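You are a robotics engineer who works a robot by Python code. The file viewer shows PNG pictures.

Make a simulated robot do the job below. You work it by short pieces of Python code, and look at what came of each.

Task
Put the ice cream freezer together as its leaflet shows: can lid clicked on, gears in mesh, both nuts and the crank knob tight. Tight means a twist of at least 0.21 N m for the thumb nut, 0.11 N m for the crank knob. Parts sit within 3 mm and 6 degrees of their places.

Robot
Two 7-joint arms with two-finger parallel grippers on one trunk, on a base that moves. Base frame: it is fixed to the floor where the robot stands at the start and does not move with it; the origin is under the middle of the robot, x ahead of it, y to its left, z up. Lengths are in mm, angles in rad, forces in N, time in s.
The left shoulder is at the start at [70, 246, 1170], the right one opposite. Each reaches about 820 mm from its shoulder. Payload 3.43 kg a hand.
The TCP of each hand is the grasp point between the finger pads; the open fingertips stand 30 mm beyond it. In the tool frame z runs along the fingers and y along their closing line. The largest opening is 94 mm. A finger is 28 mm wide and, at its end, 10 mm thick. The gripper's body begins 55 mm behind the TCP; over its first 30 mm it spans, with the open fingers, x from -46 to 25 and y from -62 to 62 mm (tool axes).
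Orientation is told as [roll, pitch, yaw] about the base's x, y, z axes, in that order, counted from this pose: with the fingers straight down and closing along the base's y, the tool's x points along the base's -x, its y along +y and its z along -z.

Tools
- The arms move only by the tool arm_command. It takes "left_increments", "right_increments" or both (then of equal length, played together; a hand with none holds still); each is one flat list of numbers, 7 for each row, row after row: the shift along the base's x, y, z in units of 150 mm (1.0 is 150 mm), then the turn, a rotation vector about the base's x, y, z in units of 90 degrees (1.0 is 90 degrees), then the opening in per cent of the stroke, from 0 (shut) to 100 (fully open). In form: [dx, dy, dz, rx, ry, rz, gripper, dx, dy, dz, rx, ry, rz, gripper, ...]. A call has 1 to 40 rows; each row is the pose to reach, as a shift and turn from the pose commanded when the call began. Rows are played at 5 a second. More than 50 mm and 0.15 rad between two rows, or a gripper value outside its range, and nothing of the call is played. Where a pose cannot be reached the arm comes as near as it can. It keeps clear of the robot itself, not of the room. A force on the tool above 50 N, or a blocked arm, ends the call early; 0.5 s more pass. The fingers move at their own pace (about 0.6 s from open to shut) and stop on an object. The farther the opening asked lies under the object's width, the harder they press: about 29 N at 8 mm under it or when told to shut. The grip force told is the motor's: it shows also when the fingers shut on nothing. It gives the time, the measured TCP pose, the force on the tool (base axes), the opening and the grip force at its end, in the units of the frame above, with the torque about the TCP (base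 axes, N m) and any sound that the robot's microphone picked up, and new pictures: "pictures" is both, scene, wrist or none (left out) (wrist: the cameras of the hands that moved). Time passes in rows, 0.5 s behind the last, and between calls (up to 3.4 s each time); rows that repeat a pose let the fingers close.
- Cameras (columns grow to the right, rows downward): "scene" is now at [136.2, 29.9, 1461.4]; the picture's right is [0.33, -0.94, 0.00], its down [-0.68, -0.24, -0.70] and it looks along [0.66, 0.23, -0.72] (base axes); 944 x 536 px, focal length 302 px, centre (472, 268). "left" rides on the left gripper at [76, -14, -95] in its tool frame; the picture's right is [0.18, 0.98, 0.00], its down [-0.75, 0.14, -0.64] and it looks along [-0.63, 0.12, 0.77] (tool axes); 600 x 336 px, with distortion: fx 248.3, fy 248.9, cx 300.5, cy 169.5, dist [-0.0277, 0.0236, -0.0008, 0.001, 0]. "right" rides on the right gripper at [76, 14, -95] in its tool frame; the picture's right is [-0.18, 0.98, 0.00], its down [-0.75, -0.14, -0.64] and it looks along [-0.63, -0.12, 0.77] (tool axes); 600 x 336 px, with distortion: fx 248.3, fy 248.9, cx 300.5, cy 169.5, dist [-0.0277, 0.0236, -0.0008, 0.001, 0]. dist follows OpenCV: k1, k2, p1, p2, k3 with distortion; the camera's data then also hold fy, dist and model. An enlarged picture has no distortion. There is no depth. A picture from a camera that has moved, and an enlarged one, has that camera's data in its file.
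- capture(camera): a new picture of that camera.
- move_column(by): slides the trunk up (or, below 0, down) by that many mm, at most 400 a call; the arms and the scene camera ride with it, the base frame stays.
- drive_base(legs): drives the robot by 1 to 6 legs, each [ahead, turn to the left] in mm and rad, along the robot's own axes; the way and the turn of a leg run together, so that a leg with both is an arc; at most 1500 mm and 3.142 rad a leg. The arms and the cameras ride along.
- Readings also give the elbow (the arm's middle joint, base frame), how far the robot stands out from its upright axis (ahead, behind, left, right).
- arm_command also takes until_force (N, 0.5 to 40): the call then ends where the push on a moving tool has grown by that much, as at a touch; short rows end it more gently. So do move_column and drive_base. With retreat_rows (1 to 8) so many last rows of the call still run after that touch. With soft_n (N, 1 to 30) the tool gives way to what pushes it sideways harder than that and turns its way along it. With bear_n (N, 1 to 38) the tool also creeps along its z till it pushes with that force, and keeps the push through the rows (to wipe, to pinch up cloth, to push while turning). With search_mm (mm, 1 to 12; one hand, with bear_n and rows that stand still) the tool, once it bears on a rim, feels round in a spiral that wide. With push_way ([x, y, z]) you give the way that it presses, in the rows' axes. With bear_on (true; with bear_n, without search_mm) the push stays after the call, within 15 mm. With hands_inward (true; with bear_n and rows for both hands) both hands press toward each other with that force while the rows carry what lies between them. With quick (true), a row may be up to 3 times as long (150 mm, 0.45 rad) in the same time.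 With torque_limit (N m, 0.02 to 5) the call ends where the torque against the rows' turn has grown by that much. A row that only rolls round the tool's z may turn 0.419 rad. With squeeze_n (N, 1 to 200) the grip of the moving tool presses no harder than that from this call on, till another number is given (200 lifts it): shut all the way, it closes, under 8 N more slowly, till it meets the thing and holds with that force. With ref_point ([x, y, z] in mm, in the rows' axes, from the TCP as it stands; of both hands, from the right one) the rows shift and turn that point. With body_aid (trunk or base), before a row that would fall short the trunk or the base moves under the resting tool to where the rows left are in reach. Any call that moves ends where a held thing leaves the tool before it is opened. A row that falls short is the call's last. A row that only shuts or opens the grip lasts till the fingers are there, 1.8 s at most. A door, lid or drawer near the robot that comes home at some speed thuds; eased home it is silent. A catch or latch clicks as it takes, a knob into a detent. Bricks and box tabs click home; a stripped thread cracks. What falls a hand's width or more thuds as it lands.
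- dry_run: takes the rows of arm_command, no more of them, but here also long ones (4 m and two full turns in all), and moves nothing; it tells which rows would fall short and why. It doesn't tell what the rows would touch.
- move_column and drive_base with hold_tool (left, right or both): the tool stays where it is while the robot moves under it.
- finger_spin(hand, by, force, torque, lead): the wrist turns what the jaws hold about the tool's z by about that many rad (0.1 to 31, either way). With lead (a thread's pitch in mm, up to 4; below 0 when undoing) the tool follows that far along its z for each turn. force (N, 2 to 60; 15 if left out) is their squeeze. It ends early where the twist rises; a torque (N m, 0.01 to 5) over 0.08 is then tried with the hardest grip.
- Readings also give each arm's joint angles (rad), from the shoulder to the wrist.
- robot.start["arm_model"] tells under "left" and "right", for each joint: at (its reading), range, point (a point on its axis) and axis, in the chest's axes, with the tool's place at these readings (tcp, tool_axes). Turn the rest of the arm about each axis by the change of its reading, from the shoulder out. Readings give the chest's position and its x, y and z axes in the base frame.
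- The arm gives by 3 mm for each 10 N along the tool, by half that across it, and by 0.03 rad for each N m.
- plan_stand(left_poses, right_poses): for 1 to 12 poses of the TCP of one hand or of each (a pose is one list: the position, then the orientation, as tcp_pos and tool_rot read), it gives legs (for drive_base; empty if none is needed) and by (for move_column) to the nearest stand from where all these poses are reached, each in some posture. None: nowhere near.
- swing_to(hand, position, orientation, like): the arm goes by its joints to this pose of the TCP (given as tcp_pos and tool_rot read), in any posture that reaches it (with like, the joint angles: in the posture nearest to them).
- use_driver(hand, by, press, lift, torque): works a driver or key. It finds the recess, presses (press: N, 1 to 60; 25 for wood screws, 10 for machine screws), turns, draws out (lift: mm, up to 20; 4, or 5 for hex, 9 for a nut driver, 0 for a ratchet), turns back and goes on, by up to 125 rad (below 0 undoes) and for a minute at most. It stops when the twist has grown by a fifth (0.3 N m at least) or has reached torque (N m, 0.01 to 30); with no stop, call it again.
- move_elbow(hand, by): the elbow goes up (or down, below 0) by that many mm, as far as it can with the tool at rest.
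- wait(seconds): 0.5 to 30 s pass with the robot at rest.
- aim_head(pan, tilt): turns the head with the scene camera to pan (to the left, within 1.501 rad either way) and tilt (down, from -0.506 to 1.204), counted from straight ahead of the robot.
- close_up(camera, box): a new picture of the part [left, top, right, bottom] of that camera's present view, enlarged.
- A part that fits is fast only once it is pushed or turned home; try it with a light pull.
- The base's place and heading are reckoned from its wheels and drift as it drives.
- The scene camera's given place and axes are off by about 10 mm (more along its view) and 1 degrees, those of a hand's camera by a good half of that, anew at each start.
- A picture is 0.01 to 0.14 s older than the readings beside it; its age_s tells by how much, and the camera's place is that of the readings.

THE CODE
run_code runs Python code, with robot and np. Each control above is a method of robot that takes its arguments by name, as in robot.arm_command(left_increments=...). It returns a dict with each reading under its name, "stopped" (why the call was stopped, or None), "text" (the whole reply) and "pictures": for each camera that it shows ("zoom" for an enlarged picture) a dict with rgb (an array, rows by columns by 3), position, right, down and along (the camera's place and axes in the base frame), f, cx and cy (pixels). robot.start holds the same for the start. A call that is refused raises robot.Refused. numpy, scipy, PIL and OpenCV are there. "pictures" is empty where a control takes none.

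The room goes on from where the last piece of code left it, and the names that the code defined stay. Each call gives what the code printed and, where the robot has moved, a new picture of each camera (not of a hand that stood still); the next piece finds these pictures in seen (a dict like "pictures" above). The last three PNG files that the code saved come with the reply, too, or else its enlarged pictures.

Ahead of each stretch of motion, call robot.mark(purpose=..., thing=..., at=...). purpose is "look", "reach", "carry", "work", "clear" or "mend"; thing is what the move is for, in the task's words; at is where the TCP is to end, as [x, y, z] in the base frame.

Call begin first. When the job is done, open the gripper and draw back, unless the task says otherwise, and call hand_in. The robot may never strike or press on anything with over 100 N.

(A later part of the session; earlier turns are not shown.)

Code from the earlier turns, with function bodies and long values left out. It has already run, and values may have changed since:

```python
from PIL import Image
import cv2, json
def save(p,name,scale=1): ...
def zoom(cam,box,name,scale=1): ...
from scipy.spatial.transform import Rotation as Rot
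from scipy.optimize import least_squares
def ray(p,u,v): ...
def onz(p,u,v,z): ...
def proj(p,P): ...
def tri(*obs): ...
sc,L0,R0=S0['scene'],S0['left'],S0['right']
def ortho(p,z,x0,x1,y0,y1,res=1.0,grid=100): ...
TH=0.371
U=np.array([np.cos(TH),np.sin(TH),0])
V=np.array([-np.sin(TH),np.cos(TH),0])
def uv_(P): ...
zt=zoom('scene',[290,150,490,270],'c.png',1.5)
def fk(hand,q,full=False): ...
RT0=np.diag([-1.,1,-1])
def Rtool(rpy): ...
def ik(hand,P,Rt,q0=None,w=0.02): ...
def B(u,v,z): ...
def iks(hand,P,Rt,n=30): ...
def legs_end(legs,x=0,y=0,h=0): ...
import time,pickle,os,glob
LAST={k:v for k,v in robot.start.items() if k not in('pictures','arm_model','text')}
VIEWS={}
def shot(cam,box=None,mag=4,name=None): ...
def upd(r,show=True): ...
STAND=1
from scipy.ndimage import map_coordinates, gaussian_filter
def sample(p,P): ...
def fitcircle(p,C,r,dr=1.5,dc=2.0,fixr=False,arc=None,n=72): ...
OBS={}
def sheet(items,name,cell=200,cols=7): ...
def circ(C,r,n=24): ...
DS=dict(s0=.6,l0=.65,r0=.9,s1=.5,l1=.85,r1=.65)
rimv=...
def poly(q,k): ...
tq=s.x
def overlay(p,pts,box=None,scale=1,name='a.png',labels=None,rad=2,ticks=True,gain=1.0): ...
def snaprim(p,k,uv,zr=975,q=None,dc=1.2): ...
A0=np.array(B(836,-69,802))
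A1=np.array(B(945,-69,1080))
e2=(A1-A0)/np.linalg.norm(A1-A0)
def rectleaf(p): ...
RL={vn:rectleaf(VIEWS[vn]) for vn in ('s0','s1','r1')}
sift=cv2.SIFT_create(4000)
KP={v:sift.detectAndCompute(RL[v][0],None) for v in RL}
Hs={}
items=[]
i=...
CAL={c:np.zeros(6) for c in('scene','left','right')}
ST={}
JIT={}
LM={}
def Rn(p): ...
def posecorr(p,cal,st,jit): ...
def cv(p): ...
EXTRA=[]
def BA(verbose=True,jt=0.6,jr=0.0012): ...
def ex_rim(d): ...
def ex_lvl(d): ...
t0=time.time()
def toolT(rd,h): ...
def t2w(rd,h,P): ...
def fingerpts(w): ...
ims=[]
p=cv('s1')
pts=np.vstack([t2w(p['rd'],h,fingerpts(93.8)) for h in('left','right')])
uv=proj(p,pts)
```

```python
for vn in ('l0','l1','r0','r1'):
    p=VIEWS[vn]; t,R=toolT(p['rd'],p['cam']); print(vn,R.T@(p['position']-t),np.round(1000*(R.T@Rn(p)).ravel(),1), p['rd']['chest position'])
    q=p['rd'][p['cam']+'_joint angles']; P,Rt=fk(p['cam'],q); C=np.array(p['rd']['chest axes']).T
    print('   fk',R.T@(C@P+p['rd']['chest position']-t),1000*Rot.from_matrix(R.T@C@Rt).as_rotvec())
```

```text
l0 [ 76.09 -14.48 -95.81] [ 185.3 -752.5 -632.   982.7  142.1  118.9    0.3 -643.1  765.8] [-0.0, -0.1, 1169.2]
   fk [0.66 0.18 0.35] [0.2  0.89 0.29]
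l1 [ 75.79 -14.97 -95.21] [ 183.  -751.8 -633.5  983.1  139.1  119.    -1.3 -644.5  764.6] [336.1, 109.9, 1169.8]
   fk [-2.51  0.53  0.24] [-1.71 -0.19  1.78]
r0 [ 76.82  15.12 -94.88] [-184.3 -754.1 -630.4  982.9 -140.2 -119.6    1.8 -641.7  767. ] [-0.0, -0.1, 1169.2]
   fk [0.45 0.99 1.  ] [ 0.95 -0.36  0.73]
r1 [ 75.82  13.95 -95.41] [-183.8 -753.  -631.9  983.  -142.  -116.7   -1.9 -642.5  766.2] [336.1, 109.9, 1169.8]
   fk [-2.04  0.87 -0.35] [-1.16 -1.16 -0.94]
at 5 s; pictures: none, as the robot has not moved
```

```python
def mount(h):
    s=-1 if h=='left' else 1; az=np.radians(10.63)*s; ti=np.radians(40)
    al=np.array([-np.sin(ti)*np.cos(az),-np.sin(ti)*np.sin(az),np.cos(ti)]); ri=np.array([-np.sin(az),np.cos(az),0]); return np.stack([ri,np.cross(al,ri),al],1),np.array([76.05,14.3*s,-95.3])
def toolfrom(p,h=None):
    h=h or p['cam']; Rm,tm=mount(h); R=Rn(p)@Rm.T; return np.array(p['position'])-R@tm,R
print(mount('left')[0]*1000)
FO=[]  # (view, hand, toolview, sx, sy, u, v, sigma)
def addf(vn,h,tv,sx,sy,du,dv,sg=1.0):
    p=cv(vn); w=p['rd'][h+'_gripper_width']; uv=proj(p,t2w(p['rd'],h,[14*sx,sy*93.8/2,30]))+np.array([du,dv])/2
    FO.append((vn,h,tv,sx,sy,uv[0],uv[1],sg,w))
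addf('l1','left','l1',1,-1,23,38); addf('l1','left','l1',-1,-1,21,27,2); addf('l1','left','l1',1,1,32,39); addf('l1','left','l1',-1,1,33,22,1.5)
addf('r1','right','r1',1,-1,36,25); addf('r1','right','r1',-1,-1,25,21,1.5); addf('r1','right','r1',1,1,39,25); addf('r1','right','r1',-1,1,37,15,2)
addf('s1','left','l1',1,1,-14,-16); addf('s1','left','l1',-1,1,-19,-10,1.5); addf('s1','left','l1',1,-1,-5,-16,1.5)
addf('s1','right','r1',1,1,-21,-17); addf('s1','right','r1',1,-1,-14,-15); addf('s1','right','r1',-1,-1,-14,-7,1.5)
FG=np.array([13.5,0.5,30.])
def BA(verbose=True,jt=0.3,jr=0.0006):
    global FG
    cnt={}
    for (n,v) in OBS: cnt.setdefault(n,[]).append(v)
    lms=[n for n in cnt if len(cnt[n])>=2]; vs=sorted({v for n in lms for v in cnt[n]}); sts=sorted({VIEWS[v]['stand'] for v in vs}-{STAND})
    for n in lms:
        if n not in LM: LM[n]=tri(*[(cv(v),*OBS[n,v][:2]) for v in cnt[n]])[0]
    cams=list(CAL); x0=np.r_[np.concatenate([CAL[c] for c in cams]),FG-[13.5,.5,30],np.concatenate([ST.get(s,np.zeros(3)) for s in sts]) if sts else [],np.concatenate([JIT.get(v,np.zeros(6)) for v in vs]),np.concatenate([LM[n] for n in lms])]
    o1=21; o2=o1+3*len(sts); o3=o2+6*len(vs); li={n:i for i,n in enumerate(lms)}
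    per={v:[n for n in lms if (n,v) in OBS] for v in vs}; arr={v:(np.array([li[n] for n in per[v]]),np.array([OBS[n,v] for n in per[v]])) for v in vs}
    sc_=np.r_[[8,8,8,.015,.015,.015],[5,5,5,.01,.01,.01],[5,5,5,.01,.01,.01],[1,1,.3],[15,15,.03]*len(sts),[jt,jt,jt,jr,jr,jr]*len(vs)]
    RN={v:Rn(VIEWS[v]) for v in VIEWS}; TF={o[2]:toolfrom(VIEWS[o[2]]) for o in FO}; c0=np.array([500,250,0.])
    rod=lambda w: cv2.Rodrigues(np.ascontiguousarray(w))[0]
    def f(x,split=False):
        X=x[o3:].reshape(-1,3); res=[]; RC=[rod(x[6*i+3:6*i+6]) for i in range(3)]; RS=[rod(np.array([0,0,x[o1+3*i+2]])) for i in range(len(sts))]
        for j,v in enumerate(vs):
            p=VIEWS[v]; ci=cams.index(p['cam']); jit=x[o2+6*j:o2+6*j+6]
            t=p['position']+RN[v]@x[6*ci:6*ci+3]+jit[:3]; R=rod(jit[3:])@RN[v]@RC[ci]
            if p['stand']!=STAND:
                k=sts.index(p['stand']); t=RS[k]@(t-c0)+c0+np.r_[x[o1+3*k:o1+3*k+2],0]; R=RS[k]@R
            ii,o=arr[v]; Q=(X[ii]-t)@R
            e=(Q[:,:2]/Q[:,2:]*p['f']+[p['cx'],p['cy']]-o[:,:2])/o[:,2:]
            res.append(e if split else (e/(1+(e**2).sum(1,keepdims=True)/9)**.25).ravel())
        fg=x[18:21]+[13.5,.5,30]; fr=[]
        for vn,h,tv,sx,sy,u,v,sg,w in FO:
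            p=VIEWS[vn]; ci=cams.index(p['cam']); tt,Rt=TF[tv]; P=Rt@np.array([sx*fg[0],sy*(w/2+fg[1]),fg[2]])+tt
            Q=(P-p['position']-RN[vn]@x[6*ci:6*ci+3])@(RN[vn]@RC[ci]); fr+=[(Q[0]/Q[2]*p['f']+p['cx']-u)/sg,(Q[1]/Q[2]*p['f']+p['cy']-v)/sg]
        if split: return res,fr
        d={n:X[i] for n,i in li.items()}
        return np.r_[np.concatenate(res),fr,x[:o3]/sc_,np.concatenate([np.ravel(g(d)) for g in EXTRA]) if EXTRA else []]
    xs=np.r_[sc_,np.full(3*len(lms),2.)]; x=x0.copy()
    for it in range(6):
        r0=f(x); J=np.empty((len(r0),len(x)))
        for i in range(len(x)):
            xx=x.copy(); xx[i]+=xs[i]*1e-4; J[:,i]=(f(xx)-r0)/1e-4
        dx=np.linalg.solve(J.T@J+1e-6*np.eye(len(x)),-J.T@r0); x=x+dx*xs
        if np.abs(dx).max()<.01: break
    for i,c in enumerate(cams): CAL[c]=x[6*i:6*i+6]
    FG=x[18:21]+[13.5,.5,30]
    for i,k in enumerate(sts): ST[k]=x[o1+3*i:][:3]
    for i,v in enumerate(vs): JIT[v]=x[o2+6*i:][:6]
    for n,i in li.items(): LM[n]=x[o3+3*i:][:3]
    if verbose:
        sd=np.sqrt(np.diag(np.linalg.inv(J.T@J+1e-6*np.eye(len(x)))))*xs
        for i,c in enumerate(cams): print(c,CAL[c][:3],np.degrees(CAL[c][3:]),'sd',sd[6*i:6*i+3],np.degrees(sd[6*i+3:6*i+6]))
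        print('FG',FG,'stands',{k:(v[:2],round(float(np.degrees(v[2])),2)) for k,v in ST.items()})
        rs,fr=f(x,True); print('finger res',np.round(fr,1))
        for v,e in zip(vs,rs):
            nr=np.linalg.norm(e,axis=1); print(v,len(e),'rms %.2f'%np.sqrt((nr**2).mean()),'jit',JIT[v][:3],np.degrees(JIT[v][3:]),[(n,round(float(a),1)) for n,a in zip(per[v],nr) if a>3])
BA()
for n,P in LM.items():
    if n[:3] not in('rim',): print(n,uv_(P),end='; ')
ks=[k for k in range(18) if 'rim%d'%k in LM]; pts=np.array([LM['rim%d'%k] for k in ks])
s=least_squares(lambda q:(poly(q,ks)-pts[:,:2]).ravel(),tq); tq=s.x; print('\ntub',tq,uv_([*tq[:2],pts[:,2].mean()]),np.abs(s.fun).max(),'lug dir rel table',np.degrees(tq[3]-TH)-10)
```

```text
[[ 184.47 -752.9  -631.76]
 [ 982.84  141.31  118.57]
 [   0.   -642.79  766.04]]
scene [ 5.46  0.95 -8.24] [-0.03 -0.68  0.02] sd [0.73 0.65 0.46] [0.07 0.07 0.03]
left [-2.6  -1.85  2.63] [ 0.51 -0.44  0.09] sd [0.21 0.35 0.5 ] [0.1  0.07 0.05]
right [-1.84 -4.84 -2.7 ] [-0.03 -0.12 -0.13] sd [0.22 0.33 0.54] [0.09 0.07 0.04]
FG [13.67  0.6  29.97] stands {0: (array([2.19, 6.5 ]), 0.45)}
finger res [ 0.3  0.2  0.  -0.6 -0.2 -0.8 -0.3  1.3 -1.   0.9  0.8 -2.3  0.4  0.6 -0.1 -0.5 -0.4  0.1  0.7 -0.7 -0.1  0.7 -0.1  0.4 -0.1 -0.1 -0.  -1.2]
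l0 18 rms 0.81 jit [-0.13 -0.03  0.1 ] [-0.01  0.01 -0.01] [('rim6', 3.1)]
l1 9 rms 0.42 jit [0.09 0.1  0.01] [ 0.01 -0.    0.01] []
r0 9 rms 0.32 jit [0.19 0.15 0.08] [ 0.02 -0.02 -0.  ] []
r1 13 rms 0.26 jit [-0.06 -0.13 -0.09] [-0.02  0.    0.01] []
s0 36 rms 0.45 jit [-0.05 -0.12 -0.02] [-0.02  0.01 -0.01] []
s1 44 rms 0.41 jit [-0.02  0.02 -0.08] [ 0.01  0.   -0.01] []
tpA [569.84 179.38 807.59]; tpC [568.54 297.11 807.59]; tpI [568.03 339.85 807.6 ]; tpP [567.56 373.58 807.6 ]; tpB [567.22 414.94 807.6 ]; wg [582.6   78.99 811.06]; sp1 [ 566.76 -109.1   812.51]; lpA [629.63 -84.92 808.64]; lpC [ 630.41 -202.97  808.64]; lpB [ 631.05 -320.89  808.63]; crank [ 724.56 -263.02  812.53]; gg [948.45  28.39 811.04]; nut1 [1041.48   43.59  812.56]; p1 [600.12   5.57 958.47]; p2 [ 566.   -210.18  958.43]; p3 [ 569.71 -308.32  958.5 ]; p4 [ 597.7  -411.27  958.41]; p5 [ 749.67 -196.05  958.43]; p6 [909.28 265.67 958.43]; leaf0 [ 963.59 -104.74 1022.8 ]; leaf1 [ 910.61 -101.61  931.13]; leaf2 [860.38 -98.65 843.89]; leaf3 [ 963.89 -266.07 1021.61]; leaf4 [ 911.21 -258.95  929.82]; leaf5 [ 861.05 -252.14  842.59]; leaf6 [ 964.61 -427.31 1020.08]; leaf7 [ 911.88 -416.11  928.43]; leaf8 [ 861.73 -405.46  841.29]; 
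tub [639.52 416.48 105.66  -1.03] [747.01 156.29 970.98] 1.9161538199137453 lug dir rel table -90.00811553912283
at 5 s; pictures: none, as the robot has not moved
```

```python
RW=np.stack([U,V,[0,0,1]],1)   # table frame -> base
def W(*a): return RW@np.array(a if len(a)==3 else a[0],float)
def tv(p):
    """calibrated view in the table frame (u,v,z)"""
    q=cv(p)
    for k in('position','right','down','along'): q[k]=RW.T@q[k]
    return q
def simg(p,uv):
    return np.stack([map_coordinates(p['_f'][...,c],[uv[...,1].ravel(),uv[...,0].ravel()],order=1,mode='nearest') for c in range(3)],-1).reshape(uv.shape[:-1]+(3,))
def seg(A,Bq,n=12,m=0.1):
    A=np.array(A,float);Bq=np.array(Bq,float); t=np.linspace(m,1-m,n)[:,None]; return A+(Bq-A)*t,np.tile((Bq-A)/np.linalg.norm(Bq-A),(n,1))
def arc(C,r,a0=0,a1=360,n=48):
    a=np.radians(np.linspace(a0,a1,n)); return np.array(C,float)+r*np.stack([np.cos(a),np.sin(a),0*a],-1),np.stack([-np.sin(a),np.cos(a),0*a],-1)
def sil(p,C,r,z0,z1,side,n=12):
    d=np.array(C[:2])-p['position'][:2]; L=np.linalg.norm(d); a=np.arctan2(d[1],d[0])+side*(np.pi/2+np.arcsin(r/L)); q=np.array(C[:2])+r*np.array([np.cos(a),np.sin(a)])
    return seg([*q,z0],[*q,z1],n,0)
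def cat(L): return np.vstack([a for a,b in L]),np.vstack([b for a,b in L])
def fitmodel(ps,fn,x0,search=(8,4,2),prior=None,verbose=True):
    x=np.array(x0,float); x00=x.copy()
    for sr in search:
        data=[]
        for p in ps:
            P,T=cat(fn(x,p)); uv=proj(p,P); t=proj(p,P+T*.1)-uv; t/=np.linalg.norm(t,axis=1,keepdims=True)+1e-9; n=np.stack([-t[:,1],t[:,0]],1)
            o=np.arange(-sr,sr+.01,.25); Q=uv[:,None]+n[:,None]*o[None,:,None]
            g=sum(np.sqrt(simg(p,Q+n[:,None]+k*t[:,None])+4)-np.sqrt(simg(p,Q-n[:,None]+k*t[:,None])+4) for k in(-2,0,2))/3; g=np.linalg.norm(g,axis=-1)
            i=(g*np.exp(-.5*(o/(sr*1.2))**2)).argmax(1); ar=np.arange(len(i)); h,w=p['rgb'].shape[:2]
            ok=(i>0)&(i<len(o)-1)&(uv[:,0]>3)&(uv[:,1]>3)&(uv[:,0]<w-3)&(uv[:,1]<h-3)
            data.append((Q[ar,i],n,np.clip(g[ar,i]/1.0,0,1)*ok))
        def f(x):
            r=[((proj(p,cat(fn(x,p))[0])-q)*n).sum(1)*w for p,(q,n,w) in zip(ps,data)]
            if prior is not None: r.append((x-x00)/np.array(prior))
            return np.concatenate(r)
        s=least_squares(f,x,loss='cauchy',f_scale=max(1,sr/4)); x=s.x
    if verbose: print(x,'med res %.2f'%np.median(np.abs(s.fun[s.fun!=0])),'n',(s.fun!=0).sum())
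    return x
def showfit(ps,fn,x,name='a.png',H=500,mg=30,gain=1.0,rad=1.3):
    ims=[]
    for p in ps:
        uv=proj(p,cat(fn(x,p))[0]); h,w=p['rgb'].shape[:2]; b=[max(0,uv[:,0].min()-mg),max(0,uv[:,1].min()-mg),min(w,uv[:,0].max()+mg),min(h,uv[:,1].max()+mg)]
        im=overlay(p,uv,b,H/(b[3]-b[1]),None,rad=rad,gain=gain); ims.append(cv2.copyMakeBorder(im,0,H+1-im.shape[0],0,4,cv2.BORDER_CONSTANT))
    im=np.hstack(ims)
    if name: Image.fromarray(im).save(name)
    return im
s0,s1,l0,l1,r0,r1=[tv(v) for v in('s0','s1','l0','l1','r0','r1')]
def circ3(P):
    P=np.array(P); s=least_squares(lambda q:np.hypot(P[:,0]-q[0],P[:,1]-q[1])-q[2],[*P[:,:2].mean(0),50]); return s.x
for z in (945,955,965):
    print(z,circ3([onz(s1,u*2,v*2,z) for u,v in[(1380,389),(1315,435),(1512,505),(1455,556),(1350,510),(1470,425)]]),circ3([onz(l0,u/.65,v/.65,z) for u,v in[(20,540),(100,562),(147,608),(110,631),(30,617)]]))
print('bottom',circ3([onz(s1,u*2,v*2,802.5) for u,v in[(1202,535),(1215,575),(1250,610),(1300,623),(1345,612)]]))
for z in (812,818,824): print('ring',z,circ3([onz(s1,u*2,v*2,z) for u,v in[(535,370),(480,381),(447,425),(444,450),(450,478),(585,390),(602,415)]]),circ3([onz(l0,u/.65,v/.65,z) for u,v in[(772,412),(800,433),(845,443),(890,430),(920,390)]]))
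overlay(s1,[],[500,400,1420,1050],1.6,'a.png',gain=1.3)
```

```text
945 [ 746.52 -407.38   54.2 ] [ 747.38 -410.96   55.27]
955 [ 741.08 -399.61   53.12] [ 737.51 -390.31   53.25]
965 [ 735.63 -391.85   52.04] [ 727.64 -369.66   51.23]
bottom [ 743.23 -404.09   54.21]
ring 812 [759.03 163.84  62.38] [766.63 157.15  61.71]
ring 818 [756.32 162.15  61.79] [762.36 157.11  60.8 ]
ring 824 [753.62 160.45  61.21] [758.09 157.07  59.89]
at 5 s; pictures: a.png
```

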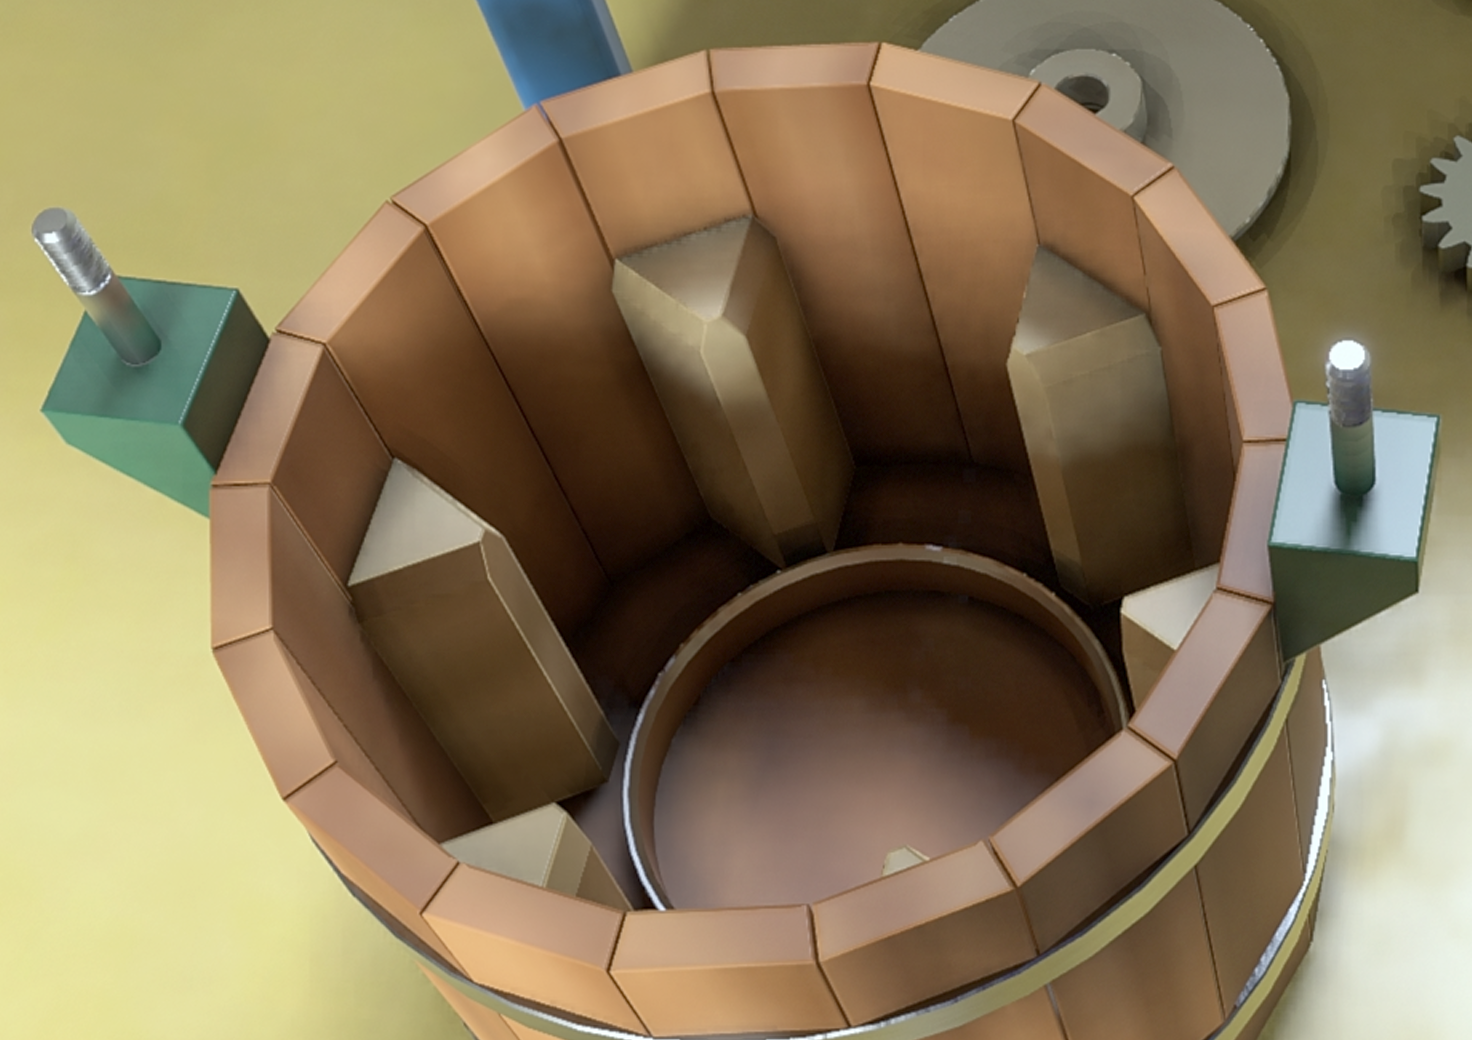

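```python
TZ=802.6
ks=[k for k in range(1,17) if 'rim%d'%k in LM]; pts=np.array([uv_(LM['rim%d'%k]) for k in ks])
s=least_squares(lambda q:(poly(q,ks)-pts[:,:2]).ravel(),[747,156,105,-1.4]); TQ=s.x; print('tub',TQ,np.abs(s.fun).max(),np.degrees(TQ[3])-10); TC=TQ[:2].copy()
def can_fn(x,p):
    C=[x[0],x[1]]; L=[sil(p,C,x[2],TZ+10,x[3]-10,s) for s in(-1,1)]
    d=np.degrees(np.arctan2(x[1]-p['position'][1],x[0]-p['position'][0]))
    if p['name'] in('s1','r1','l0'): L.append(arc([*C,x[3]],x[2],d-70,d+70))
    if p['name'] in('s1','r0','r1'): L.append(arc([*C,TZ],x[2],d+110,d+250))
    return L
x=fitmodel([s1,l0,r0,r1],can_fn,[744,-404,54,950],search=(14,6,3)); CAN=x
showfit([s1,l0,r0,r1],can_fn,x,'a.png',380)
b=lambda u,v:(500+u/1.6,400+v/1.6)
def atR(p,uv,r):
    o,d=ray(p,*uv); oc=o[:2]-TC; A=d[:2]@d[:2]; Bq=oc@d[:2]; t=(-Bq+np.sqrt(Bq*Bq-A*(oc@oc-r*r)))/A; return o+d*t
def pol(P): d=np.array(P[:2])-TC; return np.array([np.hypot(*d),np.degrees(np.arctan2(d[1],d[0])),P[2]])
print('inner rim',[pol(onz(s1,*b(*q),971)) for q in[(715,91),(870,86),(1017,121),(272,486),(808,906)]])
print('floor at wall',[pol(atR(s1,b(*q),95.5)) for q in[(608,585),(968,460)]])
print('rib wall pts',[pol(atR(s1,b(*q),94.5)) for q in[(618,259),(750,217),(778,238),(1038,245),(1143,314),(1161,349),(396,458),(350,585)]])
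print('rib tip',pol(tri((s1,*b(712,320)),(l1,640/.85,96/.85))[0]),pol(tri((s1,*b(1018,349)),(l1,412/.85,29/.85))[0]),pol(tri((s1,*b(1123,611)),(l0,717/.65,500/.65))[0]))
for z in (822,828,834): print(z,'ring outer',[pol(onz(s1,*b(*q),z))[0].round(1) for q in[(900,544),(760,580),(622,780),(640,880),(1075,615),(1127,710)]],'inner',[pol(onz(s1,*b(*q),z))[0].round(1) for q in[(900,558),(632,780),(1117,715)]])
for z in (812,815,818): print(z,'ring foot',[pol(onz(s1,*b(*q),z))[0].round(1) for q in[(900,590),(655,800),(720,670),(1050,655)]])
print('ribs low', [pol(onz(s1,*b(*q),815)) for q in[(778,567),(832,549),(855,467),(705,515),(608,780),(618,735),(1085,602)]])
```

```text
tub [747.03 156.14 105.81  -1.4 ] 0.33593936471027064 -90.01439757552383
[ 744.24 -404.8    54.87  948.29] med res 0.54 n 274
inner rim [array([ 94.2 ,  19.72, 971.  ]), array([ 94.  ,  -0.25, 971.  ]), array([ 94.62, -20.5 , 971.  ]), array([ 93.8 , 100.41, 971.  ]), array([  94.85, -160.27,  971.  ])]
floor at wall [array([ 95.5 ,  60.18, 819.33]), array([ 95.5 ,   0.97, 817.95])]
rib wall pts [array([ 94.5 ,  39.26, 927.06]), array([ 94.5 ,  20.88, 926.7 ]), array([ 94.5 ,  18.22, 917.43]), array([ 94.5 , -19.68, 926.25]), array([ 94.5 , -37.91, 924.74]), array([ 94.5 , -40.91, 916.3 ]), array([ 94.5 ,  79.56, 926.43]), array([ 94.5 ,  98.05, 924.8 ])]
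rib tip [ 68.17  29.85 928.96] [ 65.35 -30.3  928.93] [  81.28 -107.42  969.73]
822 ring outer [np.float64(67.8), np.float64(68.6), np.float64(64.0), np.float64(60.4), np.float64(63.1), np.float64(59.9)] inner [np.float64(63.8), np.float64(61.6), np.float64(57.2)]
828 ring outer [np.float64(64.3), np.float64(64.9), np.float64(62.0), np.float64(59.8), np.float64(61.3), np.float64(59.6)] inner [np.float64(60.3), np.float64(59.6), np.float64(57.0)]
834 ring outer [np.float64(60.8), np.float64(61.2), np.float64(60.1), np.float64(59.4), np.float64(59.6), np.float64(59.5)] inner [np.float64(56.8), np.float64(57.8), np.float64(56.9)]
812 ring foot [np.float64(60.3), np.float64(58.3), np.float64(60.2), np.float64(54.1)]
815 ring foot [np.float64(58.6), np.float64(57.4), np.float64(58.6), np.float64(53.2)]
818 ring foot [np.float64(56.9), np.float64(56.5), np.float64(56.9), np.float64(52.4)]
ribs low [array([ 74.14,  35.79, 815.  ]), array([ 73.81,  24.87, 815.  ]), array([ 96.59,  18.65, 815.  ]), array([ 97.93,  42.07, 815.  ]), array([ 69.78,  92.32, 815.  ]), array([ 71.23,  82.55, 815.  ]), array([ 69.65, -30.65, 815.  ])]
at 5 s; pictures: a.png
```

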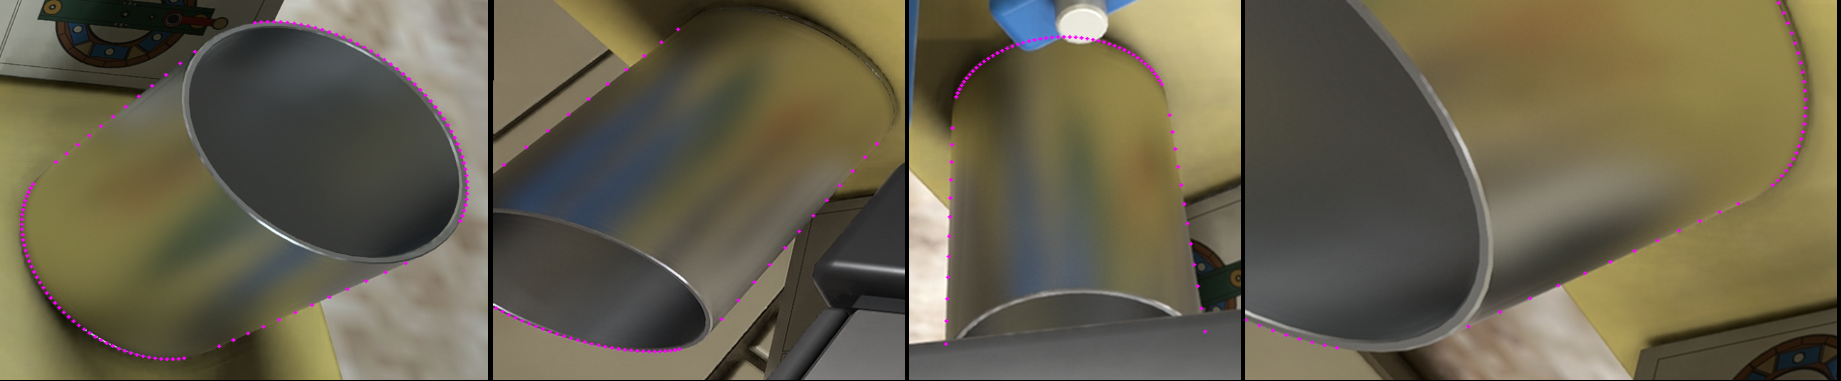

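```python
import itertools
def boxsil(p,C,R,half,rr,cache,key,n=10):
    half=np.array(half,float); C=np.array(C,float)
    if key not in cache:
        e=R.T@(p['position']-C); vis=lambda ax,s: s*e[ax]>half[ax]-rr; L=[]
        for ax in range(3):
            a,b=[i for i in range(3) if i!=ax]
            for sa,sb in itertools.product((-1,1),repeat=2):
                if vis(a,sa)!=vis(b,sb): L.append((ax,a,b,sa,sb))
        cache[key]=L
    out=[]
    for ax,a,b,sa,sb in cache[key]:
        q=np.zeros(3); q[a]=sa*(half[a]-rr); q[b]=sb*(half[b]-rr); d=np.zeros(3); d[ax]=half[ax]-rr
        M=C+R@q; D=R@d; nn=np.cross(D,M-p['position']); nn/=np.linalg.norm(nn)
        if nn@(R@q)<0: nn=-nn
        out.append(seg(M-D+nn*rr,M+D+nn*rr,n,.08))
    return out
Rz=lambda a: Rot.from_rotvec([0,0,a]).as_matrix()
PK={}; ims=[]
for n,yaw,ps in (('p1',0,[s0,s1,r0,l0]),('p2',90,[s0,s1,r0,l0]),('p3',90,[s0,s1,r0]),('p4',-25,[s0,s1,r0]),('p5',0,[s0,s1]),('p6',10,[s1,l1,r1])):
    c=uv_(LM[n]); cache={}
    fn=lambda x,p: boxsil(p,[x[0],x[1],TZ+x[5]/2],Rz(np.radians(x[2])),[x[3]/2,x[4]/2,x[5]/2],3,cache,p['name'])
    x=fitmodel(ps,fn,[c[0],c[1],yaw,56,25,145],search=(24,12,6,3),prior=[.3,.3,30,1,1,1]); PK[n]=x; ims.append(showfit(ps[:2] if n!='p6' else ps[:2],fn,x,None,260))
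w=max(np.hstack(ims[:3]).shape[1],np.hstack(ims[3:]).shape[1])
Image.fromarray(np.vstack([cv2.copyMakeBorder(a,0,0,0,w-a.shape[1],0) for a in(np.hstack(ims[:3]),np.hstack(ims[3:]))])).save('a.png')
print('dasher top',tri((s0,859/.6,288/.6),(s1,916*2,357*2)))
print('stud R top',tri((s0,657/.6,264/.6),(s1,*b(1349,354))),'lugR corner',tri((s0,680/.6,325/.6),(s1,*b(1416,559))))
print('leaflet corners: TL',tri((s0,783/.6,51/.6),(r1,951/.65,591/.65)),'TR',tri((s0,1296/.6,40/.6),(s1,1546*2,41*2),(r1,117/.65,681/.65)),'BL',tri((s1,813*2,385*2),(r1,853/.65,77/.65)),'BR',onz(r1,234/.65,208/.65,805))
print('leaflet foot back',onz(l1,307/.85,401/.85,TZ),onz(l1,120/.85,374/.85,TZ),onz(l1,134/.85,360/.85,TZ+2),onz(s1,823*2,208*2,TZ))
print('nut2',onz(l1,285/.85,462/.85,812.6),'sp2',onz(l1,17/.85,424/.85,812.6),'knob',tri((l1,374/.85,408/.85),(r1,937/.65,335/.65),(s1,778*2,201*2)))
print('table back',onz(l1,0,456/.85,TZ),onz(l1,1186/.85,613/.85,TZ),onz(s1,292*2,110*2,TZ),onz(s1,830*2,152*2,TZ),'front',onz(s1,6*2,700*2,TZ),onz(s0,1432/.6,700/.6,TZ))
Sfull=dict(seen['scene']); Sfull.update(cam='scene',stand=1); Sf=tv(Sfull); S00=dict(sc); S00.update(cam='scene',stand=0); S00=tv(S00)
zoom('scene',[330,0,800,130],'b.png',1.5)
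```

```text
[599.04   5.32  -4.8   55.38  24.25 143.86] med res 0.49 n 231
[ 565.4  -209.89   88.73   55.53   24.58  143.55] med res 0.68 n 225
[ 569.26 -308.     93.42   55.25   24.61  144.26] med res 0.73 n 181
[ 597.75 -410.1   -40.99   57.25   31.57  143.3 ] med res 0.48 n 168
[ 748.96 -195.59   -5.3    55.58   24.1   144.96] med res 0.45 n 126
[909.28 265.76  27.92  54.31  24.32 144.27] med res 0.33 n 145
dasher top (array([ 751.95, -101.98, 1001.53]), [0.2, 0.2])
stud R top (array([ 749.41,   38.15, 1027.14]), [0.2, 0.2]) lugR corner (array([732.31,  24.5 , 987.47]), [0.3, 0.3])
leaflet corners: TL (array([ 988.44,  -56.23, 1062.86]), [0.0, 0.0]) TR (array([ 991.45, -475.8 , 1062.72]), [0.4, 0.7, 0.4]) BL (array([837.78, -58.05, 804.57]), [0.7, 0.7]) BR [ 840.97 -476.59  805.  ]
leaflet foot back [1028.42  -54.02  802.6 ] [1029.67 -149.62  802.6 ] [1017.71 -135.98  804.6 ] [1026.71  -54.64  802.6 ]
nut2 [1066.28  -71.91  812.6 ] sp2 [1067.14 -210.89  812.6 ] knob (array([1021.82,  -12.92,  810.5 ]), [1.0, 0.2, 1.0])
table back [1101.3  -245.45  802.6 ] [1091.1   481.54  802.6 ] [1088.81  479.49  802.6 ] [1097.05  -57.22  802.6 ] front [524.7 472.4 802.6] [ 531.79 -494.    802.6 ]
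at 5 s; pictures: a.png, b.png
```

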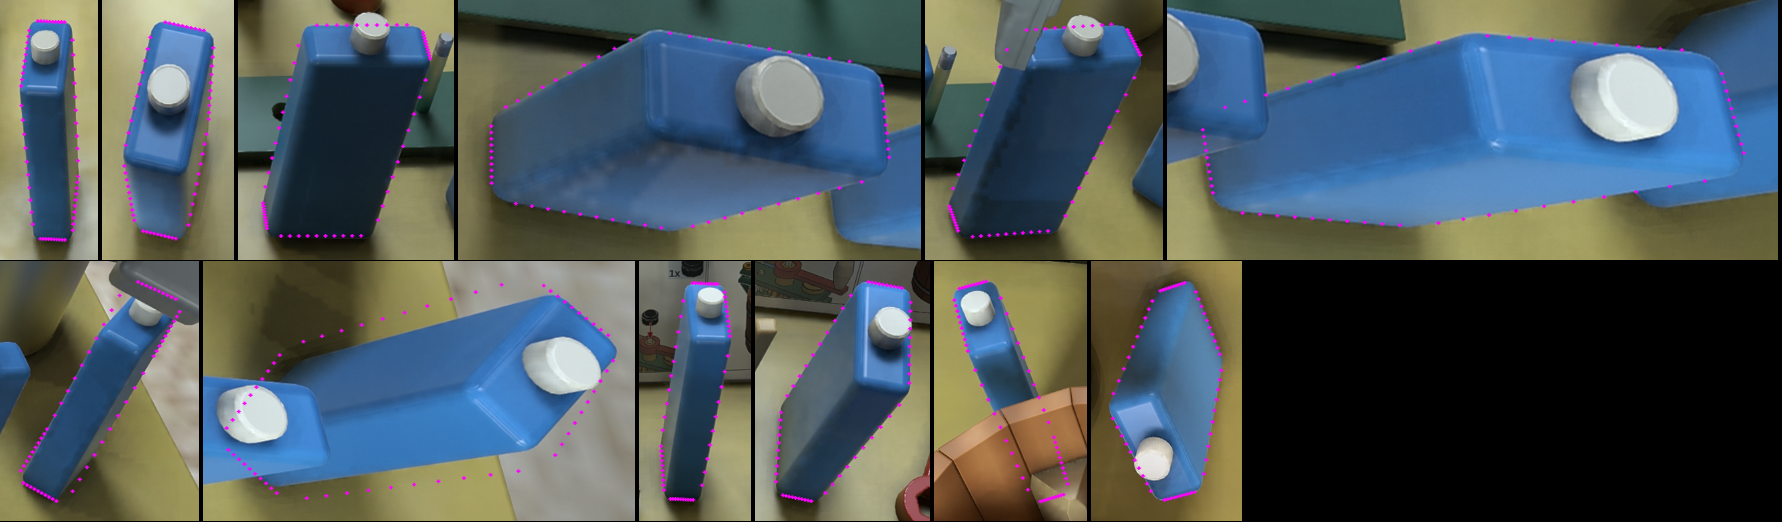

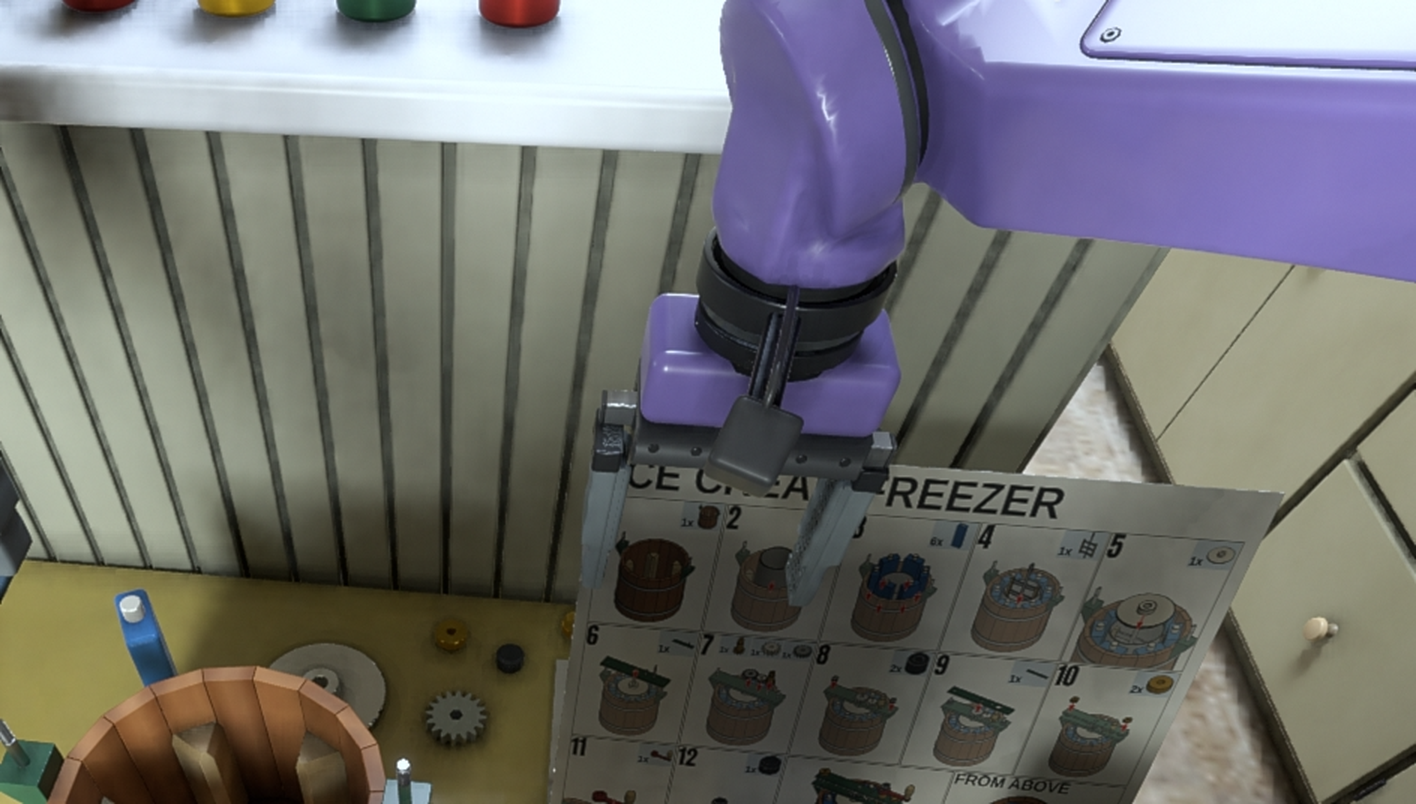

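```python
c=uv_(LM['p4']); cache={}
fn=lambda x,p: boxsil(p,[x[0],x[1],TZ+x[5]/2],Rz(np.radians(x[2])),[x[3]/2,x[4]/2,x[5]/2],3,cache,p['name'])
d=onz(s1,1508*2,685*2,944)-onz(s1,1452*2,751*2,944); yaw=np.degrees(np.arctan2(d[1],d[0])); print(yaw)
x=fitmodel([s0,s1,r0],fn,[c[0],c[1],yaw,55.3,24.3,144],search=(12,6,3),prior=[.3,.3,30,.1,.1,.1]); PK['p4']=x; showfit([s0,s1,r0],fn,x,'a.png',350)
def zv(cam,box,name=None,scale=1):
    z=dict(robot.close_up(camera=cam,box=box)['pictures']['zoom']); z.update(cam=cam,stand=STAND,cx=z['cx']-.5,cy=z['cy']-.5)
    if name: save(z,name,scale)
    return tv(z)
zc2=zv('scene',[330,0,800,130])
def x2(r1_,r2_,ax):
    (o1,d1),(o2,d2)=r1_,r2_; t=np.linalg.solve(np.c_[d1[ax],-d2[ax]],(o2-o1)[ax]); return o1+d1*t[0],o2+d2*t[1]
print('counter lower edge',x2(ray(S00,480,94),ray(zc2,400/1.5,139/1.5),[0,2]))
print('counter upper edge',x2(ray(S00,480,81),ray(zc2,400/1.5,88/1.5),[0,2]))
print('wall end',x2(ray(s0,1148/.6,20/.6),ray(zc2,1100/1.5,345/1.5),[0,1]))
for n,(u,v) in dict(a=(609,90),b=(610,78)).items():
    o,d=ray(S00,u,v); print(o+d*(1150-o[0])/d[0])
```

```text
-45.7910696696785
[ 597.05 -411.17  -47.68   57.42   24.27  142.95] med res 0.40 n 163
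counter lower edge (array([1052.48,  -64.11, 1203.55]), array([1052.48,   78.31, 1203.55]))
counter upper edge (array([ 997.55,  -61.46, 1248.67]), array([ 997.55,   68.57, 1248.67]))
wall end (array([1152.2 , -411.19, 1009.39]), array([1152.2 , -411.19, 1054.3 ]))
[1150.   -459.13 1180.64]
[1150.   -451.97 1212.41]
at 5 s; pictures: a.png
```

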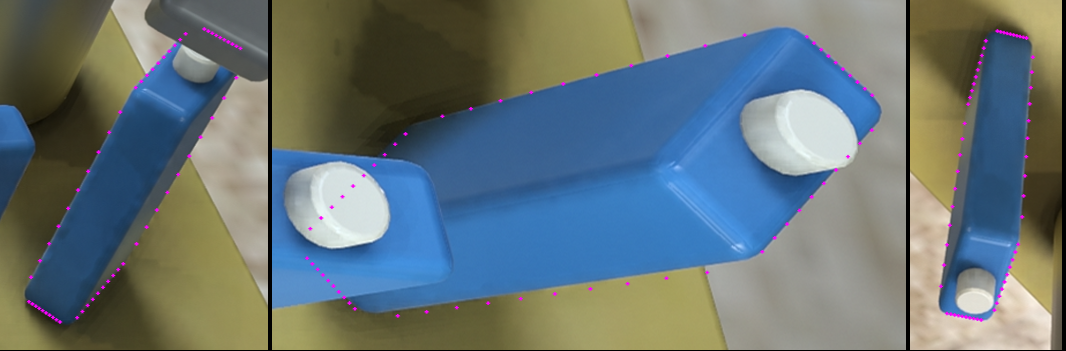

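```python
c=uv_(LM['p4']); cache={}
fn=lambda x,p: boxsil(p,[x[0],x[1],TZ+72],Rz(np.radians(x[2])),[27.7,12.15,72],3,cache,p['name'])
x=fitmodel([s0,s1,r0],fn,[c[0],c[1],-40,],search=(6,4,2)); PK['p4']=np.r_[x,55.4,24.3,144]; showfit([s0,s1,r0],fn,x,'a.png',350)
Lc=[uv_(LM['leaf%d'%i]) for i in range(9)]; ex=Lc[8]-Lc[2]; ex/=np.linalg.norm(ex); nn=np.cross(ex,Lc[6]-Lc[8]); nn/=np.linalg.norm(nn); ey=np.cross(nn,ex)
a,b_=np.meshgrid(np.arange(-70,70,.12),np.arange(55,-55,-.12)); P=Lc[8]+ex*10+a[...,None]*ex+b_[...,None]*ey
uv=proj(s1,P.reshape(-1,3)).reshape(a.shape+(2,)).astype(np.float32); im=cv2.remap(s1['rgb'],uv[...,0],uv[...,1],cv2.INTER_CUBIC); Image.fromarray((255*(im/255.)**.7).astype(np.uint8)).save('b.png')

def RT(yaw,tilt=None):
    R=Rz(np.radians(yaw))@RT0
    return R if tilt is None else Rot.from_rotvec(np.radians(tilt)).as_matrix()@R
POSE={}; GRIP={'left':94.,'right':94.}; YAW={'left':0.,'right':0.}
def getpose(h,pic=None):
    pic=pic or robot.capture(camera=h)['pictures'][h]
    t,R=toolfrom(pic,h); POSE[h]=(RW.T@t,RW.T@R); y=yawof(POSE[h][1]); YAW[h]+=(y-YAW[h]+180)%360-180
    return POSE[h]
def yawof(R): M=R@RT0.T; return np.degrees(np.arctan2(M[1,0]-M[0,1],M[0,0]+M[1,1]))
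def tiltof(R): return np.degrees(Rot.from_matrix(R@RT(yawof(R)).T).as_rotvec())
def plan(h,wps,speed=42,wspeed=.125,n=None,blend=1.0,ease=True,start=None):
    """wps: (pos, yaw[, grip mm[, tilt rotvec deg]]) in the table frame; returns rows of [pos3,yaw,tilt3,grip]"""
    P,R=POSE[h]; cur=np.r_[P,YAW[h],tiltof(R),GRIP[h]] if start is None else np.array(start); K=[cur]
    for w in wps:
        k=K[-1].copy(); k[:3]=w[0]
        if len(w)>1 and w[1] is not None: k[3]=w[1]
        if len(w)>2 and w[2] is not None: k[7]=w[2]
        k[4:7]=w[3] if len(w)>3 and w[3] is not None else 0
        K.append(k)
    K=np.array(K); d=np.diff(K,axis=0); cost=lambda d: np.maximum(np.linalg.norm(d[:,:3],axis=1)/speed,np.radians(np.hypot(np.abs(d[:,3])+np.abs(d[:,6]),np.linalg.norm(d[:,4:6],axis=1)))/wspeed)
    s=np.r_[0,np.cumsum(cost(d)+1e-6)]; t=np.linspace(0,s[-1],600); D=np.stack([np.interp(t,s,K[:,i]) for i in range(8)],1)
    if len(K)>2 and blend>0:
        m=int(min(blend/(t[1]-t[0]),280))
        if m>0:
            E=np.vstack([2*D[0]-D[m:0:-1],D,2*D[-1]-D[-2:-m-2:-1]]); k=np.ones(2*m+1)/(2*m+1); D[:,:7]=np.stack([np.convolve(E[:,i],k,'valid') for i in range(7)],1)
    s=np.r_[0,np.cumsum(cost(np.diff(D,axis=0))+1e-9)]
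    N=n or max(1,int(np.ceil(s[-1]+(2 if ease and s[-1]>.7 else 0))))
    v=np.ones(N)
    if ease and N>=3:
        for i,f in enumerate((.35,.7)): v[i]=min(v[i],f); v[-1-i]=min(v[-1-i],f)
    u=np.cumsum(v)/v.sum()*s[-1]
    return np.stack([np.interp(u,s,D[:,i]) for i in range(8)],1)
def incs(h,rows):
    P,R=POSE[h]; out=[]
    for k in rows:
        dR=Rot.from_matrix(RT(k[3],k[4:7])@R.T).as_rotvec()
        out+=[*(RW@(k[:3]-P)/150),*(RW@dR/(np.pi/2)),float(np.clip(k[7]/94*100,0,100))]
    return [float(a) for a in out]
def pad(rows,N,front=0,h=None):
    if front: P,R=POSE[h]; rows=np.vstack([np.tile(np.r_[P,YAW[h],tiltof(R),GRIP[h]],(front,1)),rows])
    return np.vstack([rows,np.tile(rows[-1],(N-len(rows),1))]) if len(rows)<N else rows
def both(left,right):
    d={h:r for h,r in(('left',left),('right',right)) if r is not None}; N=max(len(r) for r in d.values())
    return {h:pad(r,N) for h,r in d.items()}
def dry(left=None,right=None):
    d=both(left,right); r=robot.dry_run(**{h+'_increments':incs(h,x) for h,x in d.items()}); print({h:len(x) for h,x in d.items()},r['text']); return r
def state(h,r=None):
    r=r or LAST; P,R=POSE[h]
    print(f"{h}: P{P} yaw {YAW[h]:.2f} tilt{tiltof(R)[:2]} w {r[h+'_gripper_width']} gf {r[h+'_gripper_force']} F{RW.T@np.array(r[h+'_ft_force'])} T{RW.T@np.array(r[h+'_ft_torque'])} q{np.array(r[h+'_joint angles'])} elb{uv_(r[h+'_elbow']).round()}")
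STD=set(LAST)|{'pictures','text'}
LOG=[]
def after(r,hs):
    upd(r,False); LOG.append(r['text'])
    for h in hs: getpose(h,r['pictures'].get(h)); state(h,r)
    ex=[l for l in r['text'].split('\n') if l.split(':')[0] not in STD]
    print('t',r['time_s'],'chest z',r['chest position'][2],'stopped:',r['stopped'],*ex)
    return r
def go(left=None,right=None,**kw):
    d=both(left,right); r=robot.arm_command(**{h+'_increments':incs(h,x) for h,x in d.items()},pictures='wrist',**kw)
    for h,x in d.items(): GRIP[h]=x[-1,7]; YAW[h]=x[-1,3] if not r['stopped'] else x[len(x)//2,3]
    return after(r,list(d))
def mark(purpose,thing,P): robot.mark(purpose=purpose,thing=thing,at=[round(float(a),1) for a in W(P)])
for h in('left','right'): getpose(h); state(h)
cg=np.array([CAN[0]-53.3,CAN[1],CAN[3]-4])
rr=plan('right',[([760,-260,1120],-45,60),(cg+[0,0,62],-90,36)])
ll=plan('left',[([790,410,1110],-75)],n=len(rr))
dry(ll,rr)
```

```text
[ 597.04 -410.96  -46.94] med res 0.41 n 156
left: P[ 810.9   310.75 1126.79] yaw 0.26 tilt[ 0.04 -0.06] w 93.8 gf 0.1 F[-0.19  0.07  0.8 ] T[-0.02 -0.02  0.04] q[ 2.9  -0.07 -0.28  1.84  0.51 -1.29  0.03] elb[ 516.  214. 1441.]
right: P[ 832.72 -104.53 1134.29] yaw 0.27 tilt[ 0.05 -0.  ] w 93.9 gf 0.0 F[-0.26 -0.11  0.8 ] T[0.04 0.03 0.  ] q[ 2.46  0.38  0.92  1.66  1.89  1.62 -2.73] elb[ 612. -352. 1376.]
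{'left': 15, 'right': 15} every row is in reach
at 5 s; pictures: scene, a.png, b.png
```

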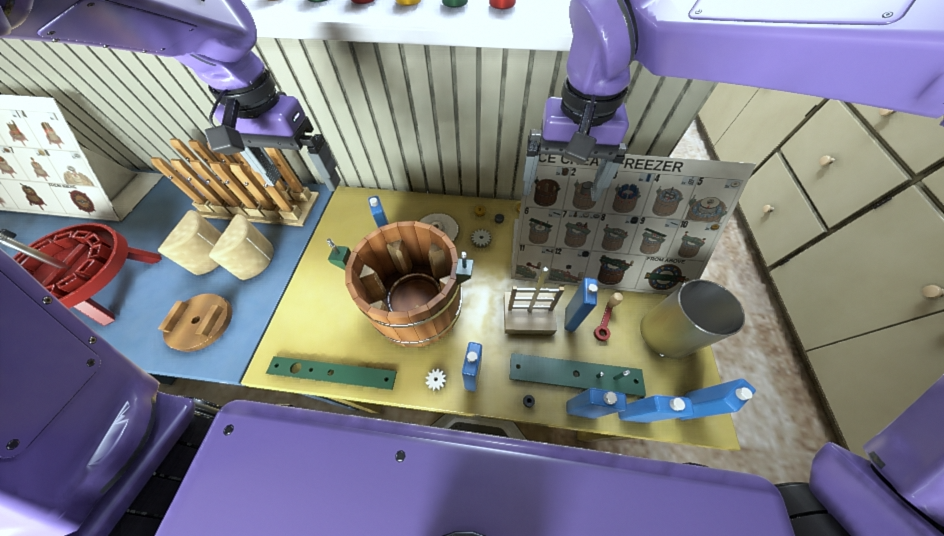

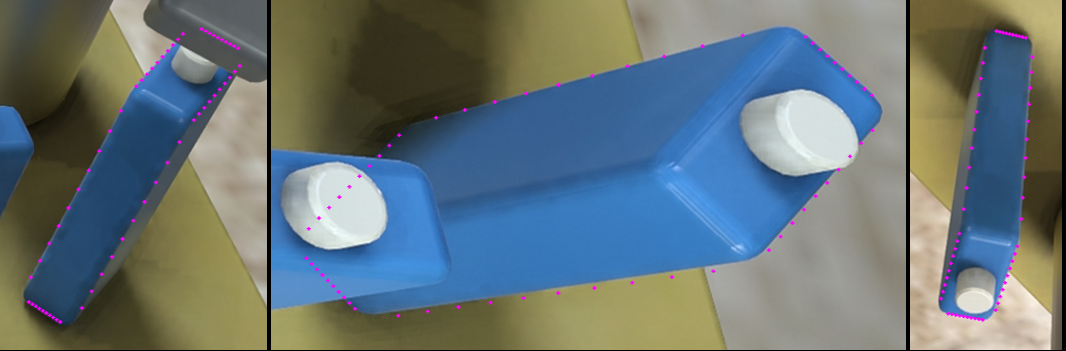

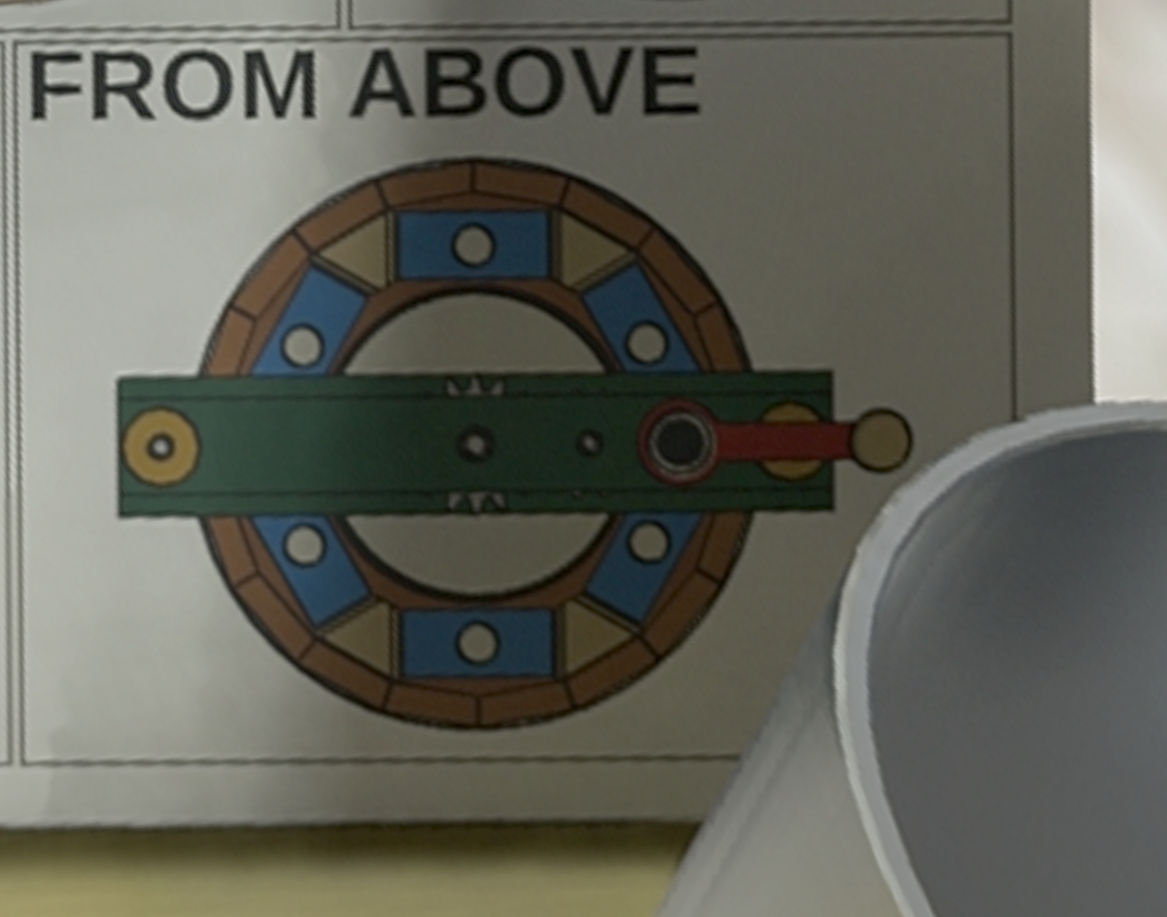

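```python
mark('reach','can',cg+[0,0,62])
r=go(ll,rr)
```

```text
left: P[ 790.88  409.75 1110.16] yaw -74.97 tilt[-0.    0.07] w 93.8 gf 0.1 F[ 0.49 -0.94 -0.7 ] T[ 0.    0.   -0.01] q[ 2.96  0.29 -0.34  1.81  0.11 -1.26 -1.24] elb[ 498.  321. 1433.]
right: P[ 691.55 -404.47 1004.37] yaw -90.43 tilt[0.11 0.04] w 36.0 gf 0.1 F[0.61 0.19 0.2 ] T[ 0.05 -0.02 -0.02] q[ 2.54  1.88  0.79  2.33  0.61  2.37 -1.9 ] elb[ 404. -545. 1105.]
t 8.5 chest z 1170.2 stopped: None left joints allow a turn about the tool's z of: [1.745, -3.665] right joints allow a turn about the tool's z of: [5.236, -1.222]
at 9 s; pictures: scene, right, left
```

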